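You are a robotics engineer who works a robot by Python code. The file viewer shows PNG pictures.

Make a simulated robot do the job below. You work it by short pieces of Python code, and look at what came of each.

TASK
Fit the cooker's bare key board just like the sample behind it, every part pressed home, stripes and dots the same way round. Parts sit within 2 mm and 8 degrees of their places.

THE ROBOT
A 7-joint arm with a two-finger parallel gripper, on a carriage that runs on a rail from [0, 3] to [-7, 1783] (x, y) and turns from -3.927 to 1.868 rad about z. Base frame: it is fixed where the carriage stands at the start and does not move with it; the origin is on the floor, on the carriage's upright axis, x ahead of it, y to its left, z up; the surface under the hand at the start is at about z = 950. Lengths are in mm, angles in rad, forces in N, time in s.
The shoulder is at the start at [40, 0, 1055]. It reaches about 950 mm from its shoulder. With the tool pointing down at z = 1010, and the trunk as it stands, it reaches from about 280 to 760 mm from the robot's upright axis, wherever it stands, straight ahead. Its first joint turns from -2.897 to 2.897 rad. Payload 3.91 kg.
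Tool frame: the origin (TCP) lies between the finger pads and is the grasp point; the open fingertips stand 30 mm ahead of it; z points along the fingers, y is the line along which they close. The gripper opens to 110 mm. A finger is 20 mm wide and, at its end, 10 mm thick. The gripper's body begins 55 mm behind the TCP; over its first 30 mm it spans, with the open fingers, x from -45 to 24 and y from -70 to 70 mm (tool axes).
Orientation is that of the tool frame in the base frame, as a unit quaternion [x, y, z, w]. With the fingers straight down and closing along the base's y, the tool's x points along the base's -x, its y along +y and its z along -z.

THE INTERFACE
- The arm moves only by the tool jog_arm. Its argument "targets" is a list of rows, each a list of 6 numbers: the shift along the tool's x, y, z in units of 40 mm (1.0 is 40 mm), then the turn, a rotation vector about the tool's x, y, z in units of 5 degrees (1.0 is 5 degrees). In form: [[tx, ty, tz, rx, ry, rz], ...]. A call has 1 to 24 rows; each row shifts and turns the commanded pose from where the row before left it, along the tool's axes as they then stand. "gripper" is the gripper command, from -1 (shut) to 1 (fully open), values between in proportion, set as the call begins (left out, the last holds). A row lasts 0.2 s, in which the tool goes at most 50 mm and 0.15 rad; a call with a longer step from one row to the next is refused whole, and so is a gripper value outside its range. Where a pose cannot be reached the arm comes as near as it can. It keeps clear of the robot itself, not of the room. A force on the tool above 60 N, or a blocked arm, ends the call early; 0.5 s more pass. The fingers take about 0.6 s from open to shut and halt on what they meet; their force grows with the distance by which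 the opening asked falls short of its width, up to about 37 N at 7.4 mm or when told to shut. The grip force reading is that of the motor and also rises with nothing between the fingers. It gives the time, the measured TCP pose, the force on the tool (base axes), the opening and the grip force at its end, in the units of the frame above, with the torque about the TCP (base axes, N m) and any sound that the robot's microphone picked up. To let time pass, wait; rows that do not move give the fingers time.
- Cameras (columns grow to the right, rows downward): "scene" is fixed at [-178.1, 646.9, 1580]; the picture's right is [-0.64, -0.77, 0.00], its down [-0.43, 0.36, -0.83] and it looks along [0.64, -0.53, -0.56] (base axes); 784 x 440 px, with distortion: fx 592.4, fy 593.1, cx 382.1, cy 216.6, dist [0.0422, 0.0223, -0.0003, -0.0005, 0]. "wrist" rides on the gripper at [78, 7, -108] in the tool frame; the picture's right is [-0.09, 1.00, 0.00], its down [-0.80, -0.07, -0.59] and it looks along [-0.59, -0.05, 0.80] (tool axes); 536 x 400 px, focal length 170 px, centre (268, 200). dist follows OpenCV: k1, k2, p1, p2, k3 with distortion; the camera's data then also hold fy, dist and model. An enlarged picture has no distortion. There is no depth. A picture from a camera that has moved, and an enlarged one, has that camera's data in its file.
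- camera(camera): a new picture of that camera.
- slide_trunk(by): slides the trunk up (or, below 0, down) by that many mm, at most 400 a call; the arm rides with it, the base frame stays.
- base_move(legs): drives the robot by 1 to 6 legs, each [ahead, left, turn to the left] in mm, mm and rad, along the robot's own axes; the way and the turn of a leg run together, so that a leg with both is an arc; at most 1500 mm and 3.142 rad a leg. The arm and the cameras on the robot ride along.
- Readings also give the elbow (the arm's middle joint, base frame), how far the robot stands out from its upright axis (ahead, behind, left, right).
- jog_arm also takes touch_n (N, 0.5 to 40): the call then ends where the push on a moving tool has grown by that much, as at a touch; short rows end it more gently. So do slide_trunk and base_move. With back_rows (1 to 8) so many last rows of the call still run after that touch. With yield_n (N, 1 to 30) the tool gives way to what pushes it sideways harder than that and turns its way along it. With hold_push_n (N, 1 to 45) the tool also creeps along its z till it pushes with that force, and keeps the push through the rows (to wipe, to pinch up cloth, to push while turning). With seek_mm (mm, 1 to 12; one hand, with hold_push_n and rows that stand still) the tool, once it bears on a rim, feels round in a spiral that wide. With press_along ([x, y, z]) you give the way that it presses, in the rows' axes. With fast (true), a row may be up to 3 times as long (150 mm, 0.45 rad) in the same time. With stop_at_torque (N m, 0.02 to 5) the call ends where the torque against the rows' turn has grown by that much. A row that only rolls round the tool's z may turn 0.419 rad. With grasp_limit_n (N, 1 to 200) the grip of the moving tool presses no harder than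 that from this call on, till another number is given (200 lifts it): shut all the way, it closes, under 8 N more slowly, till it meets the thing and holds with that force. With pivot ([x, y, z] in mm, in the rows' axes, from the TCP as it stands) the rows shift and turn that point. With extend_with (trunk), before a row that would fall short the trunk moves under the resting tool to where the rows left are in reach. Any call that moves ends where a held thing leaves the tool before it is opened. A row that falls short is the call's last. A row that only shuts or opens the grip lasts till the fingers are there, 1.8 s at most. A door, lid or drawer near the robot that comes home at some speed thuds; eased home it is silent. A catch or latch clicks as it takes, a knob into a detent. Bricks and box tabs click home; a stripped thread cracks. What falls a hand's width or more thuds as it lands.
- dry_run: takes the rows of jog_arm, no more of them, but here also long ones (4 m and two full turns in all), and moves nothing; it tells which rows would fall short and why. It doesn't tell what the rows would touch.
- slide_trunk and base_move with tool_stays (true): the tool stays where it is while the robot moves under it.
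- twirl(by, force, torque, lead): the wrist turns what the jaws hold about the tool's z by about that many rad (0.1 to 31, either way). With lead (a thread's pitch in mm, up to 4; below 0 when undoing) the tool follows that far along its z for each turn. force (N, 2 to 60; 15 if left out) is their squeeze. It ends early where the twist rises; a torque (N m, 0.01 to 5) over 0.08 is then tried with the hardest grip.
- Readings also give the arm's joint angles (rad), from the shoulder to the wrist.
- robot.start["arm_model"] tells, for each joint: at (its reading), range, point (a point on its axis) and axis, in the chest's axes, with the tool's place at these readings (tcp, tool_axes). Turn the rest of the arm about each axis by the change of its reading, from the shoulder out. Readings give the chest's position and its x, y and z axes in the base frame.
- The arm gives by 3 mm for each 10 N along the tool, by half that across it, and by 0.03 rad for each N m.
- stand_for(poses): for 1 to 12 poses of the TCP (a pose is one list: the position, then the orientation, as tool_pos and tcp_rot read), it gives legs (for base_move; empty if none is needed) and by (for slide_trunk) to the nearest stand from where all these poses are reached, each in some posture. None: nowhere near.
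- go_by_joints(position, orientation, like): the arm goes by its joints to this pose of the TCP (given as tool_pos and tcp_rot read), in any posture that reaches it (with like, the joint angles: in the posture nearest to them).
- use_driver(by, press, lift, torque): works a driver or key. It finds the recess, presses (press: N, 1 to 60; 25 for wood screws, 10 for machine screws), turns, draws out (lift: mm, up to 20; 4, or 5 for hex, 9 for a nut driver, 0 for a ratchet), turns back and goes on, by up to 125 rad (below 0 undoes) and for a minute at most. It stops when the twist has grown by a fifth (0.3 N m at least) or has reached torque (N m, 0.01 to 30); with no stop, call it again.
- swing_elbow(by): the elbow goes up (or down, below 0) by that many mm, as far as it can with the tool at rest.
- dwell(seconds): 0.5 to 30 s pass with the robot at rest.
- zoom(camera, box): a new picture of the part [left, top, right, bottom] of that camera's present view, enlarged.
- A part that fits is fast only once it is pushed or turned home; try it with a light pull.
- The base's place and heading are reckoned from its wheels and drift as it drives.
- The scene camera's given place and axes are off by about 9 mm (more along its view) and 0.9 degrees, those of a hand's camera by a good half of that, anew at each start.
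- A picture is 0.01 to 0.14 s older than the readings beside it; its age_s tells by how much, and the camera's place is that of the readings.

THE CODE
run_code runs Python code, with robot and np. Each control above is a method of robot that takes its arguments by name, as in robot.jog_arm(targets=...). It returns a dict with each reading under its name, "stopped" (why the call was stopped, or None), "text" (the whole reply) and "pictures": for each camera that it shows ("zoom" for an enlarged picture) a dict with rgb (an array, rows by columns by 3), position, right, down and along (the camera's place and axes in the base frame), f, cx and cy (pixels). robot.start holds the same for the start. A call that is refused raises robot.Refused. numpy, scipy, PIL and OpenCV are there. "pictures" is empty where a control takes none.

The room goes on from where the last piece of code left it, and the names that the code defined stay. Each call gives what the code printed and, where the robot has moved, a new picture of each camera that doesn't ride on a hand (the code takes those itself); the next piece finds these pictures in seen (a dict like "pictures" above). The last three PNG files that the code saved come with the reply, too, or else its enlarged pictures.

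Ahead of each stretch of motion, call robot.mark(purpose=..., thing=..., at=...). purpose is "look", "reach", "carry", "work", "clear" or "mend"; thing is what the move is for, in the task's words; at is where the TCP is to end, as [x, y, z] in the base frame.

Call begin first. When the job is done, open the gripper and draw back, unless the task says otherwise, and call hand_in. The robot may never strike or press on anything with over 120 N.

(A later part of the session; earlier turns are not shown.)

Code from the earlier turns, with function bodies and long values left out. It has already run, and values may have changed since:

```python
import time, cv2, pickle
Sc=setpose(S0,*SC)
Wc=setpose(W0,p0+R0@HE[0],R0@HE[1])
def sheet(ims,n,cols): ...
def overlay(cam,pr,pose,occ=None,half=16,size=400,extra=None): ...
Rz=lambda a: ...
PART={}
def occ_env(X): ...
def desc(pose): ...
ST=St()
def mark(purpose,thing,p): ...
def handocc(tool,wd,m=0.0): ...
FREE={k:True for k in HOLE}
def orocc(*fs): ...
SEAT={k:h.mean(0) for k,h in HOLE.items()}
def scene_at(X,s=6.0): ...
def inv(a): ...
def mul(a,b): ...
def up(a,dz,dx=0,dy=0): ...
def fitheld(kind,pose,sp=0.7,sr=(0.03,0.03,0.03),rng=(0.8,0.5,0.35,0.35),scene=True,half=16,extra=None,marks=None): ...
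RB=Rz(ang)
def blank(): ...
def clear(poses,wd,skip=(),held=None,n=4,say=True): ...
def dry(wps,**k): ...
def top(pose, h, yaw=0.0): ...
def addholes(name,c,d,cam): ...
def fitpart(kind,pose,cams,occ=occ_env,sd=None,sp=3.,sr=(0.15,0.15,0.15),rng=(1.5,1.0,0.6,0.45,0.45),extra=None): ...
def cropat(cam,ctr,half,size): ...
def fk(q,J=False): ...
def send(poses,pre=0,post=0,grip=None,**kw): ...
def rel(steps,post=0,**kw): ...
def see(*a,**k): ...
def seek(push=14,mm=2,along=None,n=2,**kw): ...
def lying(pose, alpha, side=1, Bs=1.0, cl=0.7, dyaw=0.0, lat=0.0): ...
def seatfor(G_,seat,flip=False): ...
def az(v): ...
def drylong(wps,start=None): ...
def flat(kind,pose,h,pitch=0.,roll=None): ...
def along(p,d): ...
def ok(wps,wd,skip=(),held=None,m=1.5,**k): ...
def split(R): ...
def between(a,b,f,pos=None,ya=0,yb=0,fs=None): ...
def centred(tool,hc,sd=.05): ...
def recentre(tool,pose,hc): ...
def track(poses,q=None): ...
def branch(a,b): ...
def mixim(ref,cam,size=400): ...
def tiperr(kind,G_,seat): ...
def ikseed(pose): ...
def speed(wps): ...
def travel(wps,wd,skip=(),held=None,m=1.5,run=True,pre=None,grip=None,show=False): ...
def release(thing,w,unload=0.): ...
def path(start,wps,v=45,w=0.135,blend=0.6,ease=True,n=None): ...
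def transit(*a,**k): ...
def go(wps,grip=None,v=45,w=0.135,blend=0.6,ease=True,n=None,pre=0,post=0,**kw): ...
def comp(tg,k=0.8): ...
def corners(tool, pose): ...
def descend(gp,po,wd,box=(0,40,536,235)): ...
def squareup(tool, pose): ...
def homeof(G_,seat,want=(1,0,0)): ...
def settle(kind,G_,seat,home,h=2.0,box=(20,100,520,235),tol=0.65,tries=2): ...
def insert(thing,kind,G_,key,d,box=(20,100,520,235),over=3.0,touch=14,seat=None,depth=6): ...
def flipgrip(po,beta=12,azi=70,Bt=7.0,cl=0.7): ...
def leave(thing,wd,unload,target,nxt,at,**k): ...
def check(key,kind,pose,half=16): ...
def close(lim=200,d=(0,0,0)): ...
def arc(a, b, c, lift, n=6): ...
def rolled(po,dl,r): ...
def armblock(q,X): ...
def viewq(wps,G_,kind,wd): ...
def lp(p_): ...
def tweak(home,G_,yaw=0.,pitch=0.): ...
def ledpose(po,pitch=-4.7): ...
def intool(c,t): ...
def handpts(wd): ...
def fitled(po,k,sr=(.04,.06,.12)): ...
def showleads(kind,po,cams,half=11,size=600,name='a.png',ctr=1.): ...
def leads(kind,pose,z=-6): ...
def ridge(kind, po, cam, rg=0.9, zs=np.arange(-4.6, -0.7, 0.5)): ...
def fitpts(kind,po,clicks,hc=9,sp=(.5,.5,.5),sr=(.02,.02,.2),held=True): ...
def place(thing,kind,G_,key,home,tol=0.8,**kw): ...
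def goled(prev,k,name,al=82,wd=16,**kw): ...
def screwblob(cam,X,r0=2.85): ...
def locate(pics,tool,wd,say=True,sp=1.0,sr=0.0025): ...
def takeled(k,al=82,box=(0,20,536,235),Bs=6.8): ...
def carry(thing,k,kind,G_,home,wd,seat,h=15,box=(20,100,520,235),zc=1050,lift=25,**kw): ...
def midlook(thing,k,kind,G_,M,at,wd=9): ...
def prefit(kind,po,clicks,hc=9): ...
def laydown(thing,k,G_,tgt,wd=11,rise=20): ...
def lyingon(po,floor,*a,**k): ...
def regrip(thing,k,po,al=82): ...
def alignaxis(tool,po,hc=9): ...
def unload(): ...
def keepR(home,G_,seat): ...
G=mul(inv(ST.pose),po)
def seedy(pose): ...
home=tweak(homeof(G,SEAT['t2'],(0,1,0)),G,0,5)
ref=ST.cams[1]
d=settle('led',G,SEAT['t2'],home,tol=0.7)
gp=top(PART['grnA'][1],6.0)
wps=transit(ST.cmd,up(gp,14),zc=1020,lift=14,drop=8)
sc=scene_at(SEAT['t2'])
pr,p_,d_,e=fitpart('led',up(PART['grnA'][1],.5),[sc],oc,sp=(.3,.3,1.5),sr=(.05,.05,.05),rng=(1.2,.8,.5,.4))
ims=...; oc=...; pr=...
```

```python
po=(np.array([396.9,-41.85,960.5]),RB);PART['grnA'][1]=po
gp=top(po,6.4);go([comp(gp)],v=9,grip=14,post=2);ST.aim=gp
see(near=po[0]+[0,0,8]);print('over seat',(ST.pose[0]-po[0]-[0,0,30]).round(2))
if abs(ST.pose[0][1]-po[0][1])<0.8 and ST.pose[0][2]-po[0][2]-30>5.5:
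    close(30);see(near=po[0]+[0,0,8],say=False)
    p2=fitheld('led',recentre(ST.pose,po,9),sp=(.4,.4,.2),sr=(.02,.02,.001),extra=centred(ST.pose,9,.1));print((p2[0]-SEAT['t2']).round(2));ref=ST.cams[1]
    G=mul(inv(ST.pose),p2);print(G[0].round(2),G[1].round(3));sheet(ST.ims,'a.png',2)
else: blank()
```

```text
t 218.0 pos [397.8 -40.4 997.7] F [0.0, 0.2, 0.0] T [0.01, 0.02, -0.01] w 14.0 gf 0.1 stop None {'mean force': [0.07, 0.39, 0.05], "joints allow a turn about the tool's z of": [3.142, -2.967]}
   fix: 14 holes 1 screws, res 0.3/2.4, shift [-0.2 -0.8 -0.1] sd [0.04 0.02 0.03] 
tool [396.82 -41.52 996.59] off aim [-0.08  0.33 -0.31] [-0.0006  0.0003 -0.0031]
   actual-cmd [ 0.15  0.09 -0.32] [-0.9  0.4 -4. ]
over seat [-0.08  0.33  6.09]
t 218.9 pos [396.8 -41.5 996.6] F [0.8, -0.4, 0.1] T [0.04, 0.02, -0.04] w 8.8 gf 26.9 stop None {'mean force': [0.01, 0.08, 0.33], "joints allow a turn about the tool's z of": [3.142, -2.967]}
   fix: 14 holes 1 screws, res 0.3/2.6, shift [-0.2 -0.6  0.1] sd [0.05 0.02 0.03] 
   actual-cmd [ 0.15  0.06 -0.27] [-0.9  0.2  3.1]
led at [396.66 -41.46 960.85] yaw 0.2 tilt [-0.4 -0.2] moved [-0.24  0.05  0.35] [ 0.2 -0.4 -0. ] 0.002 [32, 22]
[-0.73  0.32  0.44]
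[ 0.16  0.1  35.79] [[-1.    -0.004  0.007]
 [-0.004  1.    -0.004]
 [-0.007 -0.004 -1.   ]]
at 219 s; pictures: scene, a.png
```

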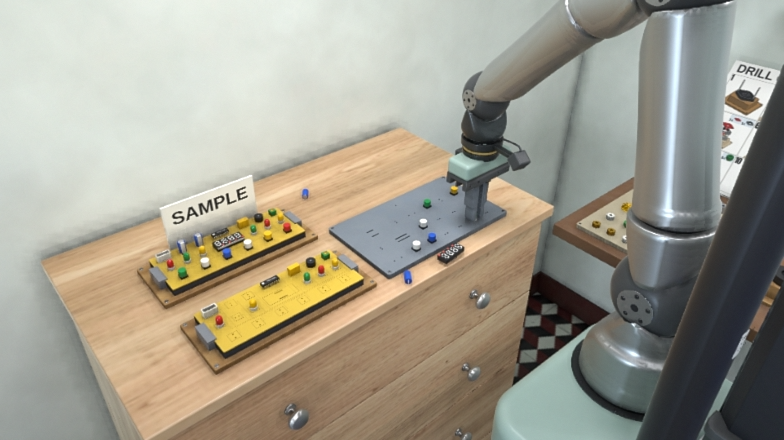

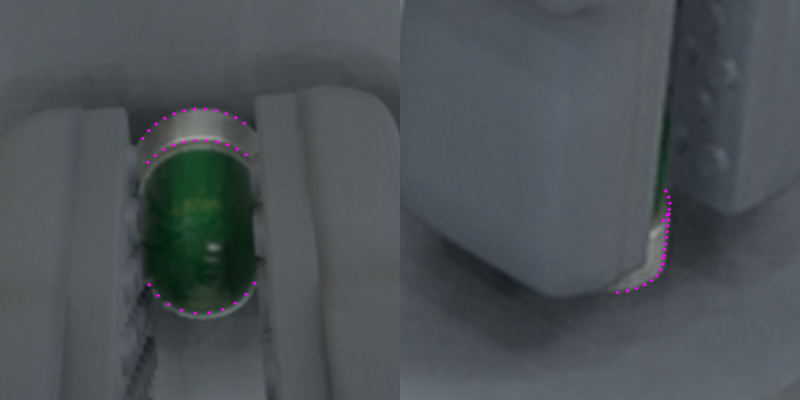

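```python
p2=(np.array([396.88,-41.46,960.47]),RB);G=mul(inv(ST.pose),p2)
home=seatfor(G,SEAT['L2']);clear([up(home,h) for h in(15,6,0,-1)],13.5,skip=('grnA',))
def vcarry(thing,k,kind,G_,home,wd,seat,h=14,lift=22,zc=1050,drop=18,half=13,ctr=2,**kw):
    wps=transit(ST.cmd,up(home,h),zc=zc,lift=lift,drop=drop,**kw);wps=[(*up(ST.cmd,8),9.)]+wps;mark('carry',thing,home[0])
    if not travel(wps,wd,skip=(k,'tray'),held=(kind,G_)): blank();return None
    see(near=mul(ST.pose,G_)[0]+[0,0,4]);p_=mul(ST.pose,G_);print('tips',tiperr(kind,G_,seat).round(2),ST.good)
    ST.fc=[ST.cams[1],scene_at(p_[0])]
    sheet(showleads(kind,p_,ST.fc,half=half,ctr=ctr,size=500,name=None)+[mixim(ref,ST.cams[1],500)],'a.png',3);return p_
p_=vcarry('green LED','grnA','led',G,home,8.8,SEAT['L2'])
FREE['t2']=True
```

```text
clear: finger-redB 3.6@3, finger-yelA 4.1@3, finger-board 5.2@3, finger-conn 14.9@3
w 0.135 max joint step [0.06 0.08 0.05 0.11 0.02 0.04 0.11] end q [-0.64  0.57  0.26  1.48 -0.16  1.11  0.92]
clear: held-table 5.4@0, held-board 7.7@47, finger-redB 8.9@47, finger-yelA 9.3@47
16 rows; every row is in reach
t 222.6 pos [ 427.8  419.8 1022.8] F [0.7, 0.2, -0.1] T [0.04, 0.01, 0.05] w 8.8 gf 27.8 stop None {'mean force': [0.32, 0.01, -0.05], "joints allow a turn about the tool's z of": [2.793, -4.538]}
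q [-0.654, 0.572, 0.248, 1.48, -0.154, 1.11, 0.925]
   fix: 12 holes 1 screws, res 0.3/0.8, shift [-0.6 -1.2 -0.6] sd [0.09 0.03 0.08] 
tool [ 429.16  418.47 1023.  ] off aim [-0.88  0.19 -1.55] [-0.0029 -0.0035 -0.0005]
   actual-cmd [-0.88  0.19 -1.55] [-2.9 -3.5 -0.5]
tips [-0.73  0.07  6.5 ] True
at 223 s; pictures: scene, a.png
```

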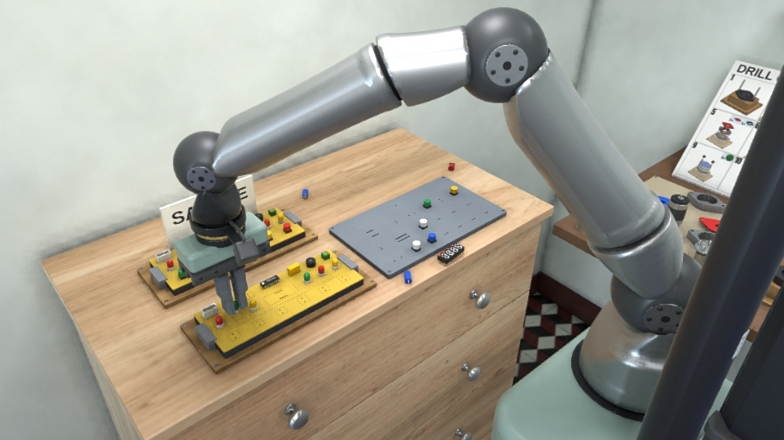

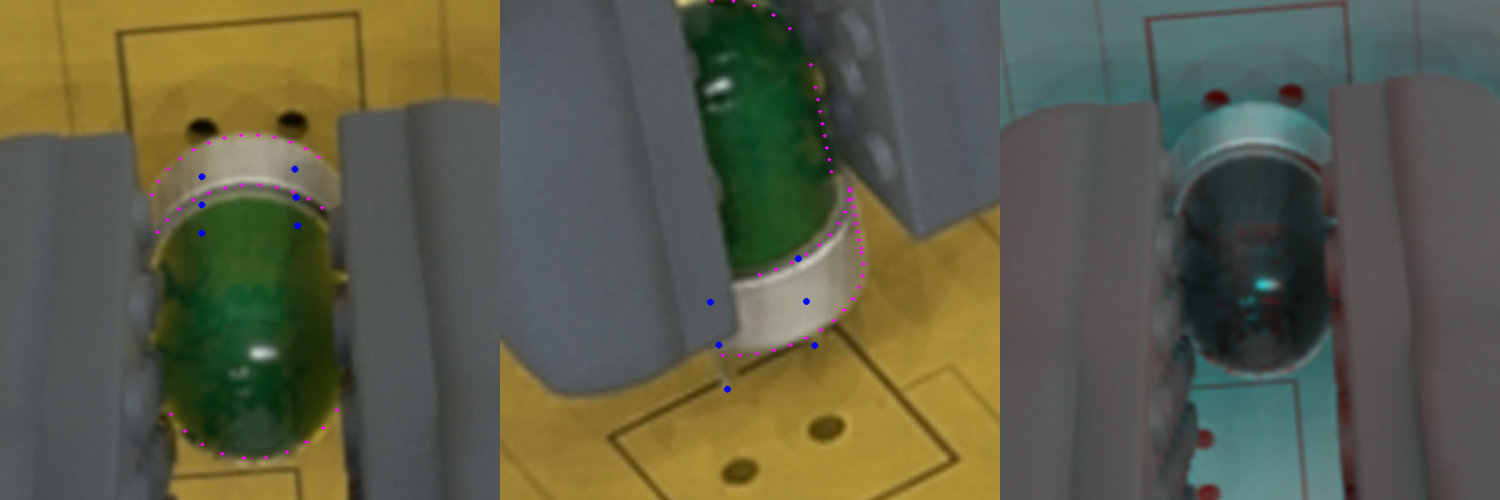

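```python
VB=(70,100,470,235);ref=ST.cams[1]
r,p_=place('green LED','led',G,'L2',home,over=3.8,box=VB)
```

```text
t 223.5 pos [ 432.3  418.2 1019. ] F [0.0, -0.2, 0.4] T [-0.02, -0.03, -0.02] w 8.8 gf 27.5 stop None {'mean force': [0.35, -0.33, -0.16], "joints allow a turn about the tool's z of": [2.793, -4.538]}
   fix: 12 holes 1 screws, res 0.3/1.1, shift [ 0.  -1.2 -0.2] sd [0.08 0.02 0.08] 
   actual-cmd [ 0.37  0.15 -0.37] [ 2.8  1.7 -0.8]
  tips off [0.94 0.16 2.92]
t 224.2 pos [ 430.4  416.4 1019.1] F [0.5, 0.0, -0.4] T [0.01, 0.01, 0.01] w 8.8 gf 27.4 stop None {'mean force': [-0.11, -0.14, -0.1], "joints allow a turn about the tool's z of": [2.793, -4.538]}
   fix: 12 holes 1 screws, res 0.3/1.0, shift [-0.6 -1.3  0. ] sd [0.08 0.02 0.08] 
   actual-cmd [ 0.75 -0.56 -0.42] [ 2.7  2.1 -0.7]
  tips off [ 0.36 -0.71  1.87]
t 226.0 pos [ 430.2  418.  1009.5] F [2.2, 0.1, 7.0] T [0.0, -0.13, -0.01] w 8.8 gf 27.9 stop None {'mean force': [2.88, 1.09, 6.21], "joints allow a turn about the tool's z of": [2.793, -4.538], 'heard': 'snap'}
   fix: 13 holes 2 screws, res 0.4/1.2, shift [-1.  -1.8 -0.5] sd [0.06 0.02 0.08] 
   actual-cmd [ 0.4  -0.81  3.08] [ 4.5 -4.7 -0.6]
  seat off [-0.05 -0.28 -0.3 ] at [430.04 418.09 974.04] yaw 0.2 tilt [-0.2 -0.3] snap
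at 226 s; pictures: scene, a.png
```

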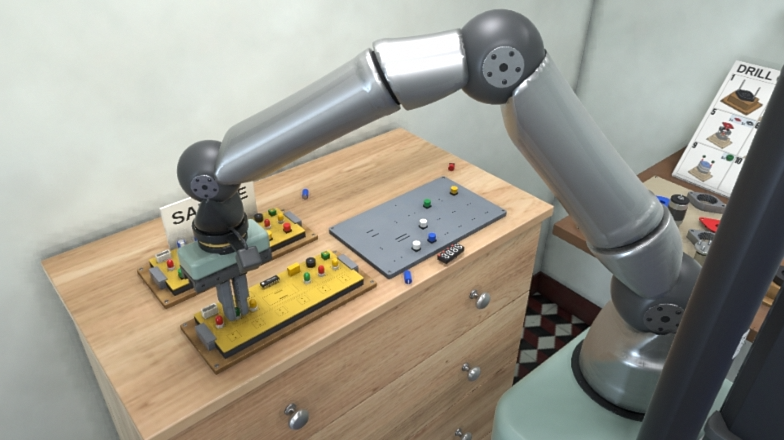

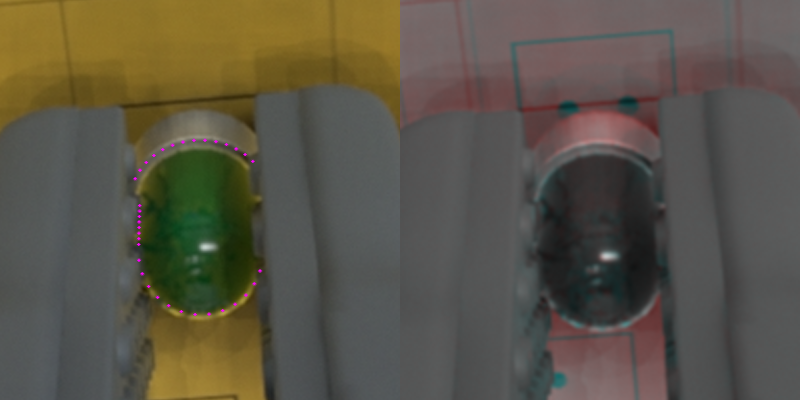

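```python
PART['grnA']=['led',(SEAT['L2'].copy(),RB)];ST.done.append('L2')
for k in('capA','capB'):
    po=PART[k][1];print(k,po[1].round(2))
    for al,Bs,wd in((74,3,16.5),(76,1,15),(76,-1.5,14.5),(72,0,14.5)):
        gp=lying(po,al,Bs=Bs,cl=0.5);print(al,Bs,corners(gp,po),ikseed(gp).round(2));clear([gp],wd,skip=(k,'table'),n=2)
        G_=mul(inv(gp),po);h0=mul((SEAT['t2'],RB@Rz(-np.pi/2)),inv(G_));print('   at t2',h0[1][:,2].round(2),end=' ');clear([up(h0,max(0,0.5-Bs))],wd,skip=(k,),n=3)
blank()
```

```text
capA [[ 0.    0.59 -0.81]
 [ 0.    0.81  0.59]
 [ 1.   -0.    0.  ]]
74 3 s [22.23  3.  ] height [0.5  6.01] lateral 0.00 [-0.38  0.7  -0.11  1.38 -0.19  0.9   1.04]
clear: finger-sholder 39.8@0, body-s_trim 59.1@0
   at t2 [-0.    0.96 -0.28] clear: finger-tray 3.0@0, body-table 3.9@0, finger-table 12.9@0
76 1 s [20.41  1.  ] height [0.5  5.34] lateral -0.00 [-0.35  0.71 -0.09  1.35 -0.17  0.94  1.  ]
clear: finger-sholder 42.4@0, body-s_trim 63.1@0
   at t2 [-0.    0.97 -0.24] clear: body-table -1.5@0, finger-tray 1.0@0, finger-table 10.9@0
76 -1.5 s [17.91 -1.5 ] height [0.5  5.34] lateral -0.00 [-0.35  0.72 -0.09  1.34 -0.16  0.94  1.  ]
clear: body-s_trim 64.8@0, body-s_L6 84.4@0
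   at t2 [-0.    0.97 -0.24] clear: body-table -2.0@0, finger-tray 0.5@0, finger-table 10.4@0
72 0 s [19.02 -0.  ] height [0.5  6.68] lateral 0.00 [-0.4   0.7  -0.13  1.4  -0.22  0.88  1.06]
clear: finger-sholder 42.3@0, wrist-sign 58.2@0
   at t2 [-0.    0.95 -0.31] clear: finger-tray 0.5@0, body-table 4.7@0, finger-table 10.4@0
capB [[ 0.   -0.59  0.81]
 [ 0.   -0.81 -0.59]
 [ 1.    0.    0.  ]]
74 3 s [22.23  3.  ] height [0.5  6.01] lateral 0.00 [-0.25  0.21  0.06  2.19  0.27  0.93 -2.38]
clear: finger-tray -2.9@0, finger-wbtn2 40.3@0
   at t2 [-0.    0.96 -0.28] clear: finger-tray 3.0@0, body-table 3.9@0, finger-table 12.9@0
76 1 s [20.41  1.  ] height [0.5  5.34] lateral -0.00 [-0.28  0.19  0.05  2.2   0.24  0.9  -2.35]
clear: finger-tray -1.0@0, finger-wbtn2 43.3@0
   at t2 [-0.    0.97 -0.24] clear: body-table -1.5@0, finger-tray 1.0@0, finger-table 10.9@0
76 -1.5 s [17.91 -1.5 ] height [0.5  5.34] lateral -0.00 [-0.28  0.19  0.05  2.21  0.24  0.9  -2.35]
clear: finger-tray 0.7@0, finger-wbtn2 45.7@0
   at t2 [-0.    0.97 -0.24] clear: body-table -2.0@0, finger-tray 0.5@0, finger-table 10.4@0
72 0 s [19.02 -0.  ] height [0.5  6.68] lateral -0.00 [-0.24  0.22  0.07  2.18  0.29  0.95 -2.41]
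clear: finger-tray -0.5@0, finger-wbtn2 42.1@0
   at t2 [-0.    0.95 -0.31] clear: finger-tray 0.5@0, body-table 4.7@0, finger-table 10.4@0
at 226 s; pictures: z.png
```

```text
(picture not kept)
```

```python
def gopart(prev,k,name,gp,wd,h=16,box=(0,20,536,235),sr=(.03,.03,.2),ctr=8,half=19,**kw):
    kind,po=PART[k]
    if not leave(prev,wd,unload()+0.2,up(gp,h),name,gp[0],**{'zc':1055,'lift':24,'drop':18,**kw}): return None
    see(box=box,near=po[0]+po[1]@[0,0,ctr])
    oc=orocc(occ_env,handocc(ST.pose,wd,.5));cams=[ST.cams[1],Sc,Wc];_,p2,d,e=fitpart(kind,po,cams,[oc,occ_env,occ_env],sp=(1,1,.3),sr=sr,rng=(.8,.5,.4,.4));print(desc(p2),(p2[0]-po[0]).round(2))
    ST.fit=p2;return showleads(kind,p2,[ST.cams[1],scene_at(po[0])],half=half,ctr=ctr,size=400,name=None)
gp=lying(PART['capA'][1],73,Bs=3.5,cl=0.5)
ims=gopart('green LED','capA','capacitor',gp,15)
ims.append(check('L2','led',PART['grnA'][1]));sheet(ims,'a.png',3)
```

```text
w 0.135 max joint step [0.04 0.04 0.04 0.03 0.01 0.03 0.02] end q [-0.35  0.68 -0.06  1.38 -0.25  0.93  1.07]
clear: finger-grnA 2.5@0, finger-redB 3.3@0, finger-yelA 4.5@0, finger-capA 7.2@38
13 rows; every row is in reach
t 226.7 pos [ 428.1  417.6 1010. ] F [0.3, 0.6, 0.2] T [0.0, 0.0, 0.01] w 14.6 gf 0.1 stop None {'mean force': [0.34, -0.17, 0.22], "joints allow a turn about the tool's z of": [2.793, -4.538]}
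t 229.8 pos [661.1 149.6 998.4] F [-0.2, 0.6, 0.0] T [0.01, 0.02, 0.0] w 14.6 gf 0.0 stop None {'mean force': [0.33, 0.12, 0.14], "joints allow a turn about the tool's z of": [2.618, -4.538]}
q [-0.361, 0.677, -0.077, 1.382, -0.241, 0.918, 1.063]
   fix: 2 holes 0 screws, res 0.1/0.2, shift [-1.  -0.1  0.7] sd [0.41 0.81 0.62] DOUBTFUL
tool [662.27 150.16 998.38] off aim [ 0.16 -1.45 -0.33] [-0.0009 -0.0002  0.0007]
   actual-cmd [ 0.16 -1.45 -0.33] [-0.9 -0.2  0.7]
at [679.75 138.81 956.55] top-azimuth 144.3 pitch 0.4 roll(y up) 2.2 [-0.03  0.03  0.  ]
L2 seated [-0.2  -0.29  0.06] at [429.89 418.08 974.4 ] yaw 0.2 tilt [ 0.4 -0.2]
at 230 s; pictures: scene, a.png
```

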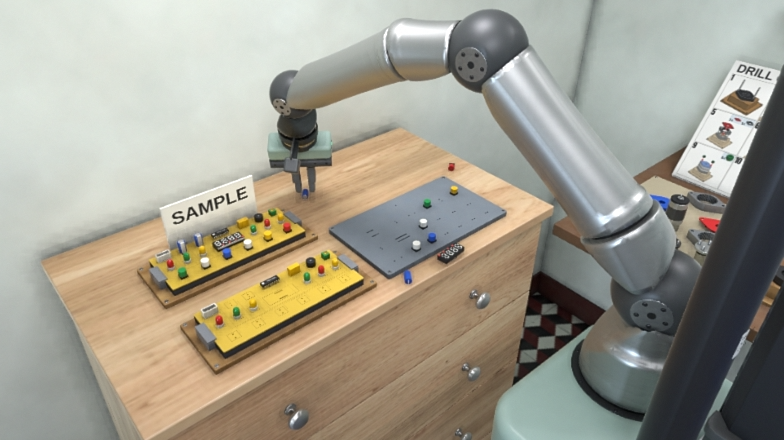

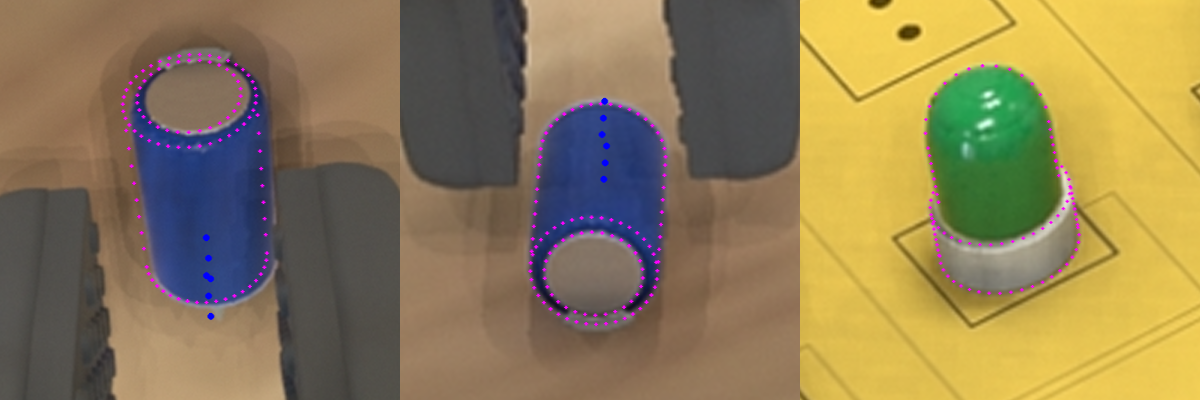

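```python
def relfix(k,wd):
    kind,po=PART[k];oc=orocc(occ_env,handocc(ST.pose,wd,.5))
    _,p2,_,e=fitpart(kind,po,[ST.cams[1]],oc,sp=(1.5,1.5,.02),sr=(.003,.003,.003),rng=(1.5,1.,.6,.4));d=p2[0]-po[0];print(' part as the hand sees it',d.round(2),e)
    ST.pose=(ST.pose[0]-d,ST.pose[1]);ST.cams=[dict(c,position=c['position']-d) for c in ST.cams];return d
relfix('capA',14.6)
po=PART['capA'][1];tg=comp(gp);print('err now',(ST.pose[0]-ST.cmd[0]).round(2))
go([up(tg,7),tg],v=9,grip=17,post=2);ST.aim=gp
see(box=(0,20,536,235),near=po[0]+po[1]@[0,0,8],say=False);relfix('capA',17);print(corners(ST.pose,po))
showleads('cap',po,[ST.cams[1],scene_at(po[0])],half=19,ctr=8,size=500)
```

```text
part as the hand sees it [ 0.74  0.32 -0.  ] (0.004926888729594296, [91])
err now [-0.58 -1.77 -0.33]
t 230.9 pos [663.3 150.9 981.5] F [0.8, 0.2, 1.7] T [-0.01, 0.0, 0.0] w 17.5 gf 0.0 stop None {'mean force': [0.51, 0.59, 2.21], "joints allow a turn about the tool's z of": [2.618, -4.538]}
   fix: 2 holes 0 screws, res 0.2/0.3, shift [-0.8  0.1  0.3] sd [0.41 0.83 0.58] DOUBTFUL
   actual-cmd [-0.18 -1.66 -0.76] [-0.8 -0.8  2. ]
 part as the hand sees it [ 0.22  0.44 -0.  ] (0.0029486705291455733, [100])
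s [22.15  3.03] height [0.   5.87] lateral 0.49
at 231 s; pictures: scene, a.png
```

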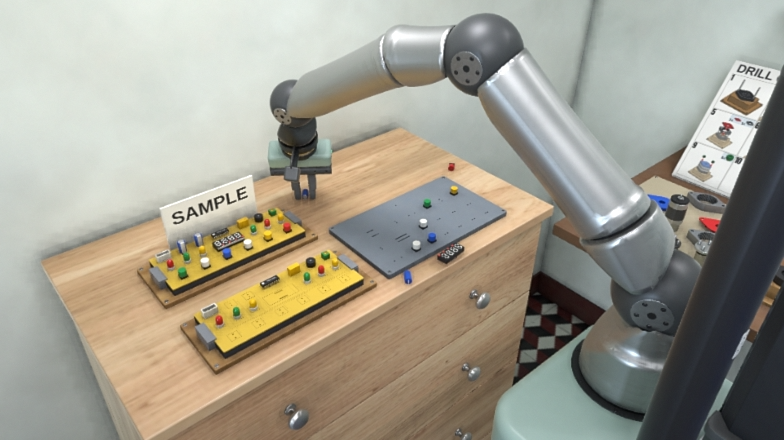

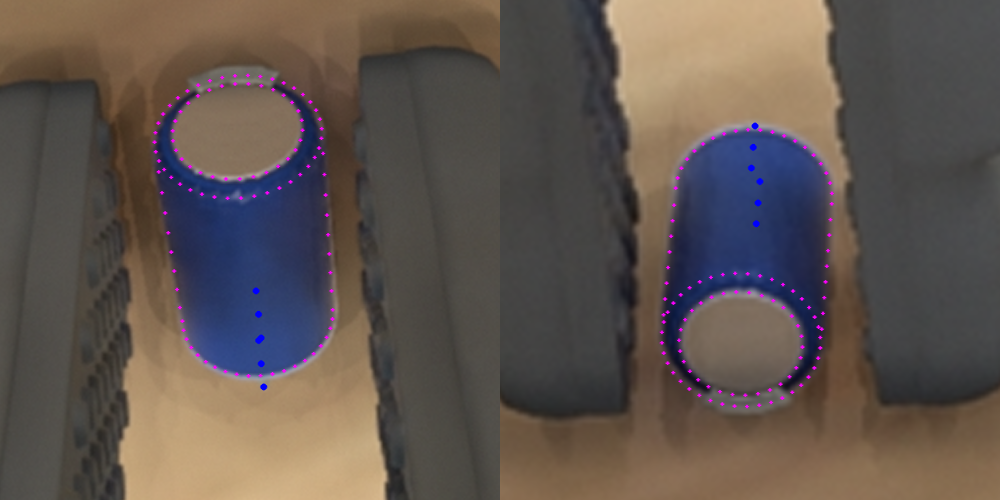

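```python
ps=ST.pose
close(32,d=(0,0,.7));ps=ST.pose
see(box=(0,20,536,235),near=po[0]+po[1]@[0,0,8],say=False);print('fix vs dead reckoning',(ST.pose[0]-ps[0]).round(2))
dd=ps[0]-ST.pose[0];dd[2]=0;ST.pose=(ST.pose[0]+dd,ST.pose[1]);ST.cams=[dict(c,position=c['position']+dd) for c in ST.cams]
p2=fitheld('cap',recentre(ST.pose,po,13),sp=(.7,.7,.7),sr=(.02,.02,.001),extra=centred(ST.pose,13,.1),half=19);print(corners(ST.pose,p2));ref=ST.cams[1]
ims=[cropat(c,p2[0]+p2[1]@[0,0,10],17,600)['rgb'] for c in ST.fc]
sheet(ims+[cv2.resize(i,(600,600)) for i in ST.ims],'a.png',2)
```

```text
t 231.7 pos [660.9 151.4 983.8] F [-0.6, -0.2, -0.1] T [-0.02, 0.0, 0.01] w 10.9 gf 32.5 stop None {"joints allow a turn about the tool's z of": [2.618, -4.538]}
   fix: 2 holes 0 screws, res 0.5/0.5, shift [-1.  -0.3  0.7] sd [0.41 0.84 0.58] DOUBTFUL
   actual-cmd [-0.77 -1.04 -1.28] [-1.   0.4  0.8]
fix vs dead reckoning [-0.36  1.06 -0.52]
cap at [681.11 136.8  955.07] top-azimuth 143.3 pitch -0.5 roll(y up) 0.0 moved [ 1.61 -1.59 -1.48] [-0.3 -0.4 -0.7] 0.018 [55, 51]
s [24.45  5.27] height [0.18 6.03] lateral -0.23
at 232 s; pictures: scene, a.png
```

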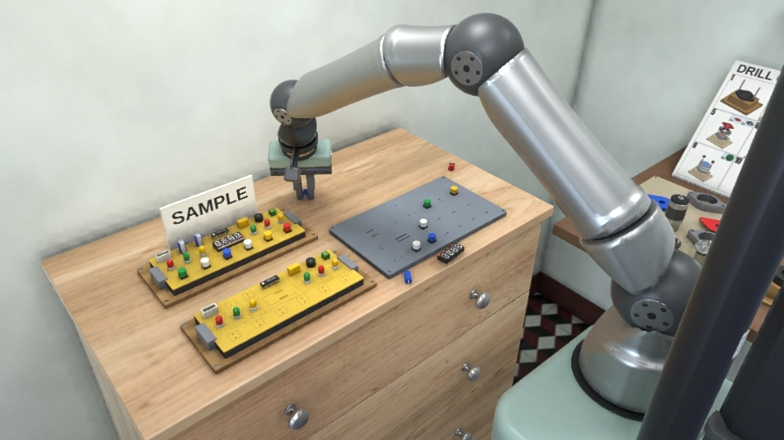

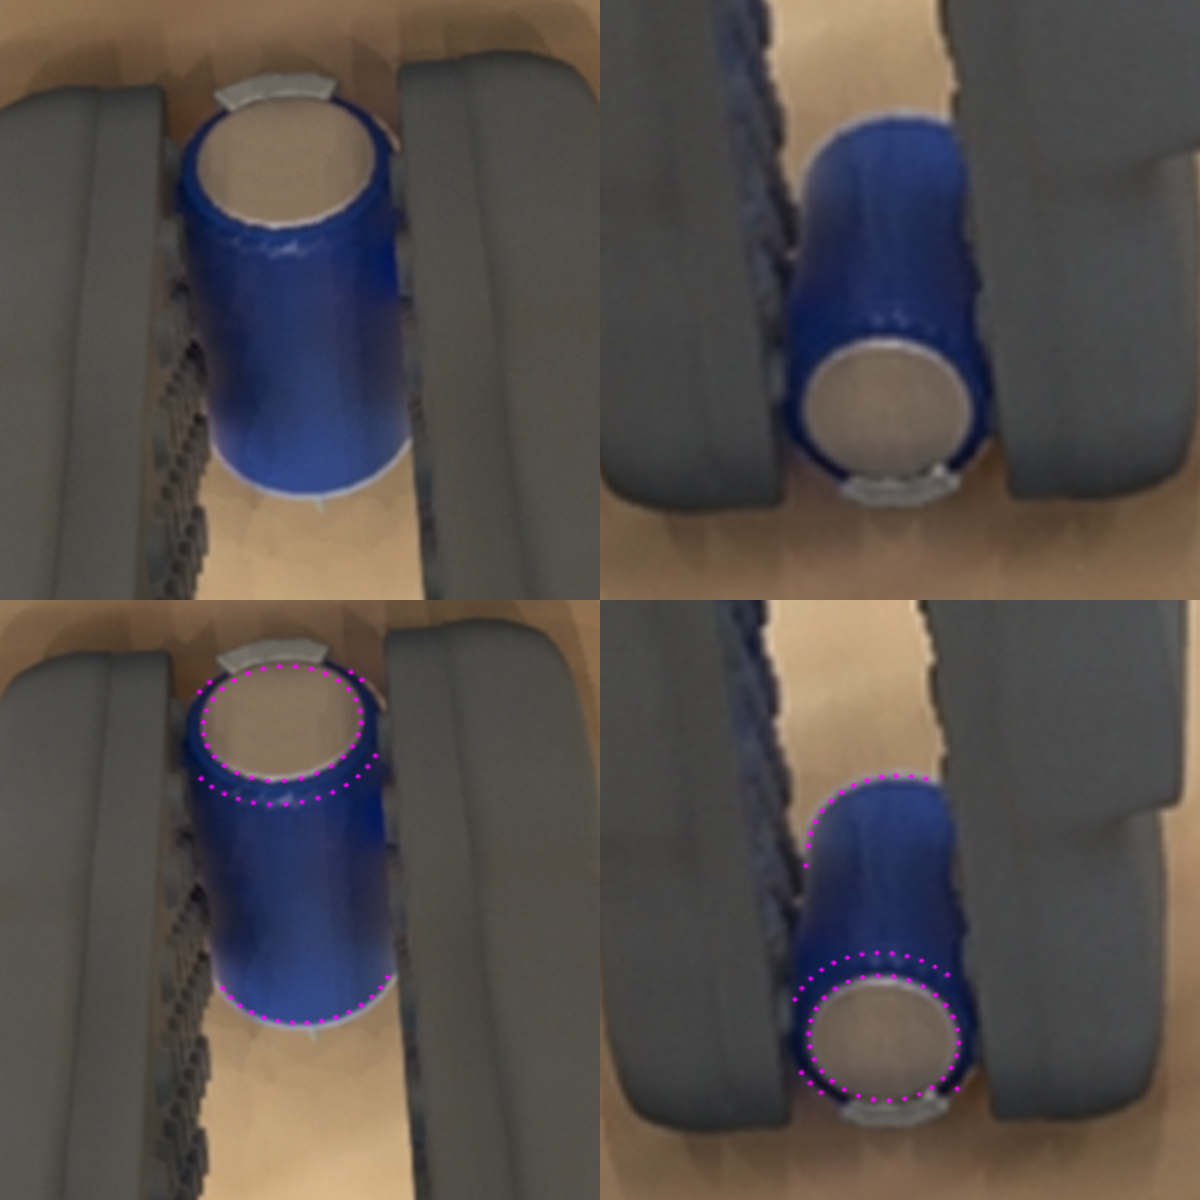

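```python
oc=orocc(occ_env,handocc(ST.pose,10.9,.5))
_,p2,_,e=fitpart('cap',recentre(ST.pose,up(po,.2),13),[ST.cams[1]],oc,sp=(1,1,.1),sr=(.01,.01,.001),rng=(1.2,.8,.5,.4),extra=centred(ST.pose,13,.1));print(desc(p2),e,corners(ST.pose,p2))
G=mul(inv(ST.pose),p2);print(G[0].round(2),G[1].round(3))
RT=RB@Rz(-np.pi/2)
home=mul((SEAT['t2']+[0,0,.05],RT),inv(G));qb=seedy(home);print(home[0].round(1),home[1][:,2].round(3),qb.round(2))
clear([home],10.9,skip=('capA',))
wps=transit(ST.cmd,up(home,15),zc=1050,lift=25,drop=20,qb=qb)
travel(wps,10.9,skip=('capA',),held=('cap',G),run=False,show=True,m=-1)
print(drylong(wps+[home]))
showleads('cap',p2,[ST.cams[1]],half=19,ctr=8,size=500)
```

```text
at [679.47 138.26 956.77] top-azimuth 143.6 pitch 0.2 roll(y up) -0.0 (0.0020506955400881716, [64]) s [22.2  3.1] height [0.18 6.03] lateral -0.03
[-13.01  -0.07  30.77] [[-0.296 -0.008  0.955]
 [-0.001  1.     0.008]
 [-0.955  0.002 -0.296]]
[397.4 -67.3 982. ] [-0.002  0.955 -0.296] [0.86 0.62 0.27 2.07 0.8  1.46 0.46]
clear: finger-tray 3.0@0, body-table 5.9@0, finger-table 12.9@0, body-tray 20.6@0
[[-0.37  0.69 -0.08  1.38 -0.24  0.91  1.07]
 [-0.36  0.67 -0.07  1.37 -0.23  0.95  1.06]
 [-0.32  0.65 -0.05  1.35 -0.17  1.05  1.04]
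 [-0.27  0.63 -0.04  1.35 -0.1   1.16  1.03]
 [-0.21  0.61 -0.02  1.36 -0.02  1.24  1.02]
 [-0.15  0.59 -0.01  1.38  0.06  1.31  1.01]
 [-0.09  0.57  0.    1.42  0.14  1.37  0.99]
 [-0.03  0.55  0.01  1.46  0.23  1.41  0.97]
 [ 0.04  0.53  0.02  1.52  0.31  1.45  0.94]
 [ 0.11  0.51  0.02  1.58  0.4   1.47  0.9 ]
 [ 0.19  0.49  0.02  1.65  0.48  1.5   0.86]
 [ 0.26  0.48  0.02  1.72  0.57  1.52  0.8 ]
 [ 0.33  0.47  0.01  1.8   0.64  1.54  0.74]
 [ 0.4   0.47  0.    1.87  0.72  1.56  0.67]
 [ 0.48  0.48 -0.01  1.94  0.78  1.58  0.59]
 [ 0.55  0.5  -0.02  2.01  0.84  1.6   0.5 ]
 [ 0.6   0.53 -0.03  2.06  0.88  1.62  0.42]
 [ 0.61  0.56 -0.03  2.07  0.88  1.6   0.39]
 [ 0.61  0.57 -0.03  2.07  0.88  1.6   0.38]]
w 0.135 max joint step [0.07 0.03 0.02 0.07 0.09 0.11 0.09] end q [ 0.61  0.57 -0.03  2.07  0.88  1.6   0.38]
clear: finger-table 4.2@0, held-table 4.2@0, held-tray 8.7@56, finger-tray 18.0@56
19 rows; every row is in reach
every row is in reach
at 232 s; pictures: scene, a.png
```

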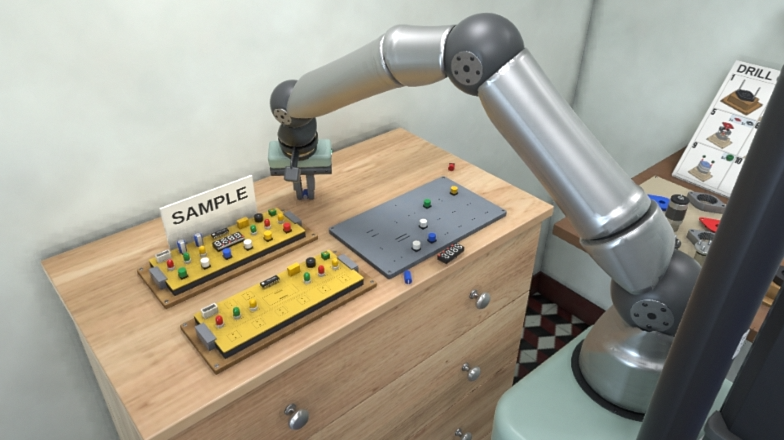

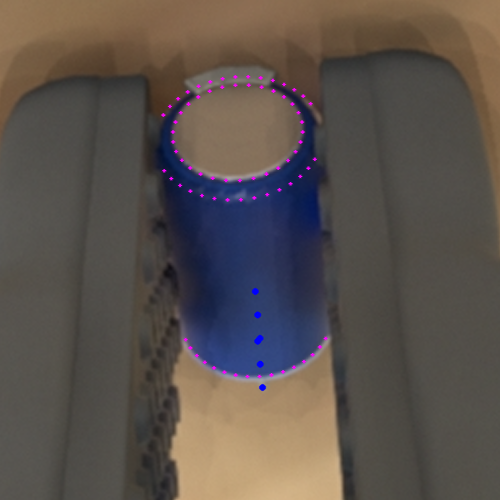

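```python
mark('carry','capacitor',home[0]);NB=(20,100,520,235)
if travel(wps,10.9,skip=('capA',),held=('cap',G),m=1.5):
    see(box=NB,near=mul(ST.pose,G)[0]+[0,0,8]);p_=mul(ST.pose,G);print('tips',tiperr('cap',G,SEAT['t2']).round(2),ST.good)
    p3=fitheld('cap',p_,sp=(.7,.7,.7),sr=(.02,.02,.001),extra=centred(ST.pose,13,.1),half=19);print(corners(ST.pose,p3))
    sheet(showleads('cap',p3,ST.fc,half=17,ctr=7,size=600,name=None)+[mixim(ref,ST.cams[1],600)],'a.png',3)
```

```text
w 0.135 max joint step [0.07 0.03 0.02 0.07 0.09 0.11 0.09] end q [ 0.61  0.57 -0.03  2.07  0.88  1.6   0.38]
clear: finger-table 4.2@0, held-table 4.2@0, held-tray 8.7@56, finger-tray 18.0@56
19 rows; every row is in reach
t 236.2 pos [398.3 -65.7 996. ] F [0.9, 0.9, 0.3] T [-0.02, 0.04, 0.0] w 10.9 gf 32.6 stop None {'mean force': [-0.42, -0.49, -0.02], "joints allow a turn about the tool's z of": [2.793, -5.061]}
q [0.597, 0.576, -0.042, 2.065, 0.887, 1.6, 0.38]
   fix: 24 holes 1 screws, res 0.3/4.0, shift [-0.9 -0.2  0.6] sd [0.02 0.03 0.05] 
tool [397.59 -66.66 996.34] off aim [ 0.17  0.66 -0.64] [-0.0001  0.0036 -0.    ]
   actual-cmd [ 0.17  0.66 -0.64] [-0.1  3.6 -0. ]
tips [0.07 0.66 8.4 ] True
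cap at [397.63 -41.51 975.2 ] yaw -89.8 tilt [-0.3  0.5] moved [ 0.15 -0.39  0.39] [-0.5 -0.5  0. ] 0.004 [66, 71]
s [21.87  2.71] height [46.41 27.31] lateral 0.07
at 236 s; pictures: scene, a.png
```

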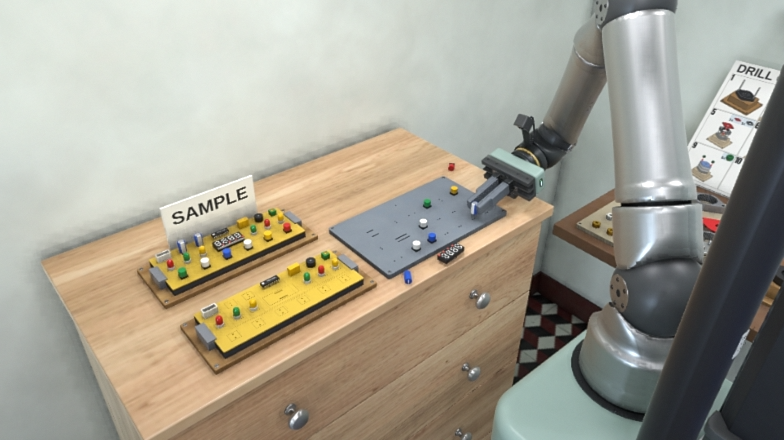

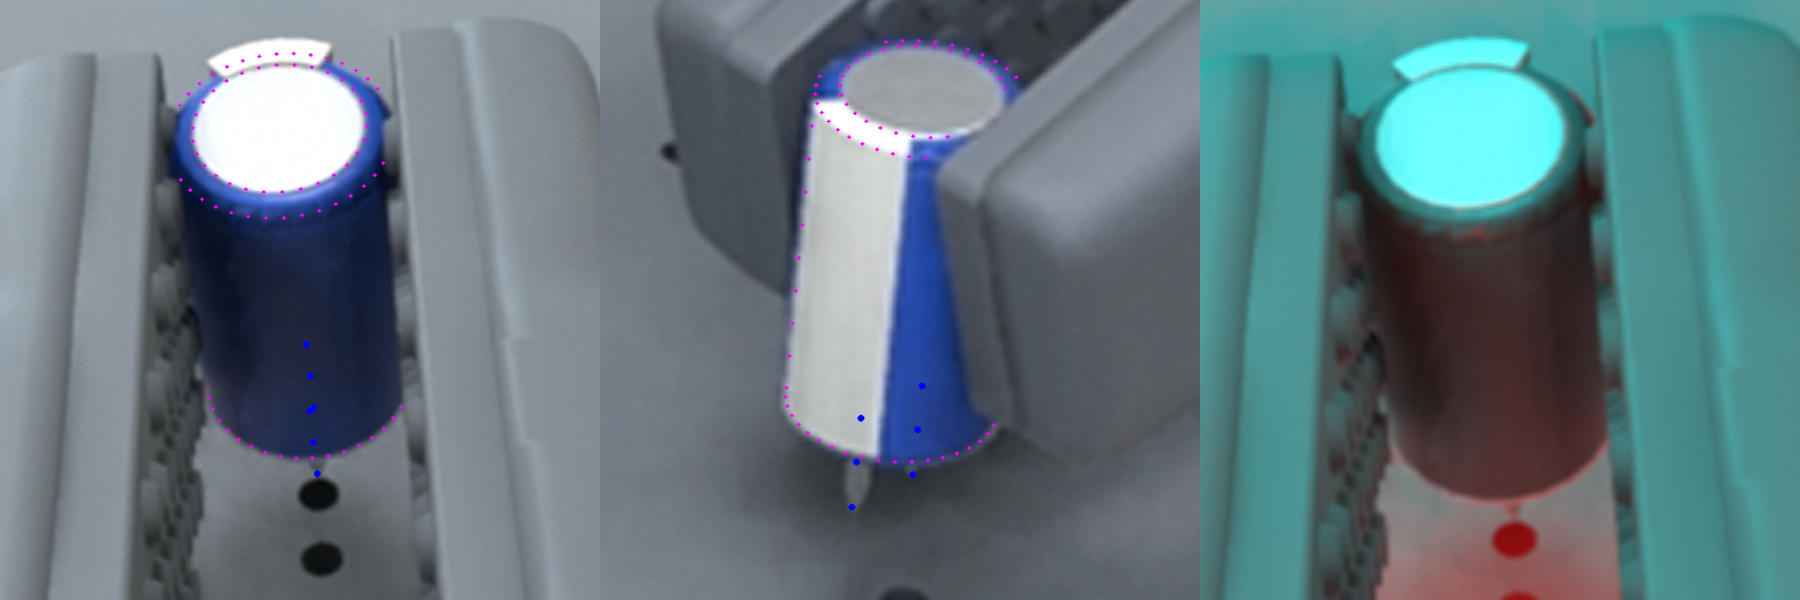

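```python
G=mul(inv(ST.pose),p3);home=keepR(home,G,SEAT['t2']);ref=ST.cams[1]
def stand(thing,k,kind,G_,key,home,depth=5.6,tol=.7):
    d=settle(kind,G_,SEAT[key],home,tol=tol)
    if np.hypot(*d[:2])>tol+.1: blank();return None
    r,p_=insert(thing,kind,G_,key,d,over=0.0,touch=4,depth=depth)
    clear([ST.pose],ST.r['gripper_width'],skip=(k,));ST.fc=[ST.cams[1],scene_at(p_[0])]
    sheet(showleads(kind,p_,ST.fc,half=17,ctr=7,size=500,name=None)+[mixim(ref,ST.cams[1],500)],'a.png',3);return p_
p_=stand('capacitor','capA','cap',G,'t2',home)
```

```text
t 237.3 pos [397.5 -67.2 988.3] F [0.1, -0.1, 0.2] T [-0.01, 0.01, 0.0] w 10.9 gf 32.6 stop None {'mean force': [-0.01, 0.27, 0.04], "joints allow a turn about the tool's z of": [2.793, -5.061]}
   fix: 18 holes 0 screws, res 0.3/2.2, shift [-0.2 -0.3  0.9] sd [0.03 0.04 0.08] 
   actual-cmd [-0.38 -0.69 -1.03] [0.2 5.2 0.3]
  tips off [-0.6  -1.24  1.54]
t 238.0 pos [395.8 -66.2 988.4] F [-0.5, 0.3, -0.9] T [-0.02, 0.03, 0.01] w 10.9 gf 32.6 stop None {'mean force': [0.27, -0.13, -0.02], "joints allow a turn about the tool's z of": [2.793, -5.061]}
   fix: 17 holes 0 screws, res 0.2/1.5, shift [-0.5 -0.   0.5] sd [0.03 0.04 0.07] 
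   actual-cmd [-0.45 -0.19 -2.45] [0.3 5.  0.6]
  tips off [-0.07  0.5  -0.02]
t 239.8 pos [399.4 -66.4 983.1] F [-1.3, -0.5, 0.3] T [-0.01, 0.03, 0.04] w 10.9 gf 33.3 stop None {'mean force': [-1.42, -0.52, 0.05], "joints allow a turn about the tool's z of": [2.793, -5.061]}
   fix: 21 holes 0 screws, res 0.3/1.0, shift [-0.7 -0.   0.3] sd [0.02 0.03 0.05] 
   actual-cmd [ 0.25  0.45 -0.65] [-0.   5.8  1.3]
  seat off [0.63 0.73 2.19] at [398.02 -41.05 962.59] yaw -89.7 tilt [-0.3  0.5] None
clear: finger-tray 4.8@0, body-table 7.7@0, finger-table 14.7@0, body-tray 20.0@0
at 240 s; pictures: scene, a.png
```

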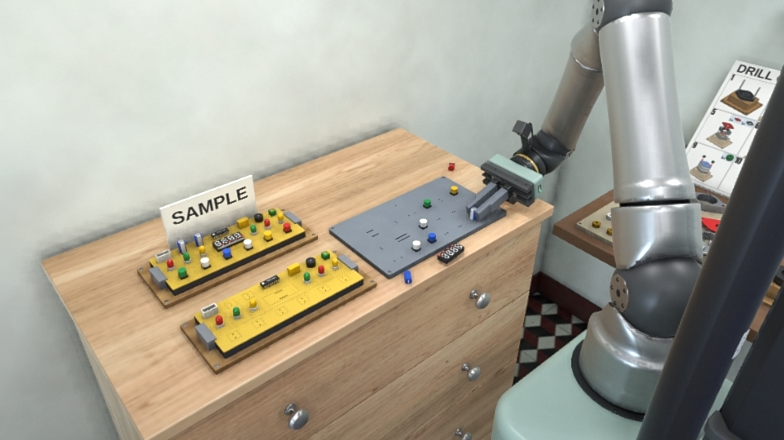

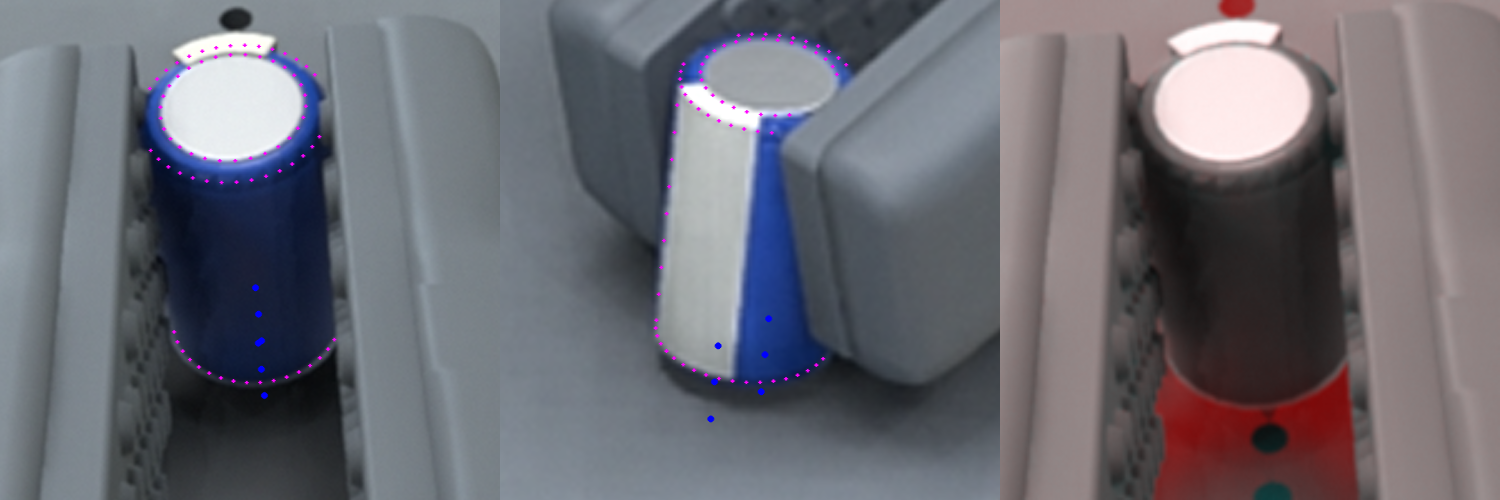

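```python
def regrip(thing,k,kind,key,R,h,wd,ctr=12):
    PART[k]=[kind,(SEAT[key]+[0,0,.1],R)];gp=top(PART[k][1],h)
    wps=transit(ST.cmd,up(gp,14),zc=1026,lift=14,drop=8)
    if not travel(wps,wd,run=False,m=1.0): blank();return None
    release(thing,wd)
    sc=scene_at(SEAT[key]);oc=orocc(occ_env,handocc(ST.pose,wd,.5))
    pr,p_,d_,e=fitpart(kind,up(PART[k][1],.3),[sc],oc,sp=(.3,.3,1.5),sr=(.04,.04,.001),rng=(1.2,.8,.5,.4));print((p_[0]-SEAT[key]).round(2),desc(p_))
    ims=[overlay(sc,pr,p_,oc,half=22)];po=None
    if np.linalg.norm(p_[0]-SEAT[key])<1.4:
        mark('reach',thing,gp[0]);go(wps,v=42,post=2)
        see(near=SEAT[key]+[0,0,ctr]);oc=orocc(occ_env,handocc(ST.pose,wd,.5));cams=[ST.cams[1],scene_at(SEAT[key])]
        pr,po,d_,e=fitpart(kind,PART[k][1],cams,oc,sp=(.5,.5,.1),sr=(.01,.01,.001),rng=(.8,.5,.4));print((po[0]-SEAT[key]).round(2),desc(po))
        ims+=[overlay(c,pr,po,oc,half=22) for c in cams]
    sheet(ims,'a.png',len(ims));return po
po=regrip('capacitor','capA','cap','t2',RT,10,17.5)
```

```text
w 0.135 max joint step [0.06 0.05 0.02 0.06 0.09 0.12 0.1 ] end q [ 0.03  0.08 -0.09  2.23  0.01  0.84  1.44]
clear: finger-capA 2.1@5, finger-tray 7.9@0, body-table 10.9@0, finger-table 17.8@0
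14 rows; every row is in reach
t 240.4 pos [398.  -66.1 983.8] F [0.1, -0.2, 0.2] T [0.0, -0.02, 0.01] w 17.9 gf 0.1 stop None {'mean force': [-0.63, 0.33, -0.01], "joints allow a turn about the tool's z of": [2.793, -5.061]}
[ 0.26  0.24 -0.37] at [397.65 -41.54 960.04] yaw -89.8 tilt [ 0.6 -1.3]
t 243.8 pos [ 396.6  -42.5 1013.6] F [0.4, -0.1, 0.2] T [-0.03, 0.03, 0.02] w 17.9 gf 0.0 stop None {'mean force': [0.01, 0.46, -0.24], "joints allow a turn about the tool's z of": [1.571, -4.363]}
   fix: 16 holes 1 screws, res 0.2/0.8, shift [ 0.1  0.6 -0.1] sd [0.04 0.04 0.05] 
tool [ 397.66  -41.06 1013.46] off aim [ 0.27  0.72 -1.05] [-0.0018  0.0039 -0.0008]
   actual-cmd [ 0.27  0.72 -1.05] [-1.8  3.9 -0.8]
[-0.09  0.37 -0.  ] at [397.3  -41.41 960.4 ] yaw -89.8 tilt [ 0.3 -0.4]
at 244 s; pictures: scene, a.png
```

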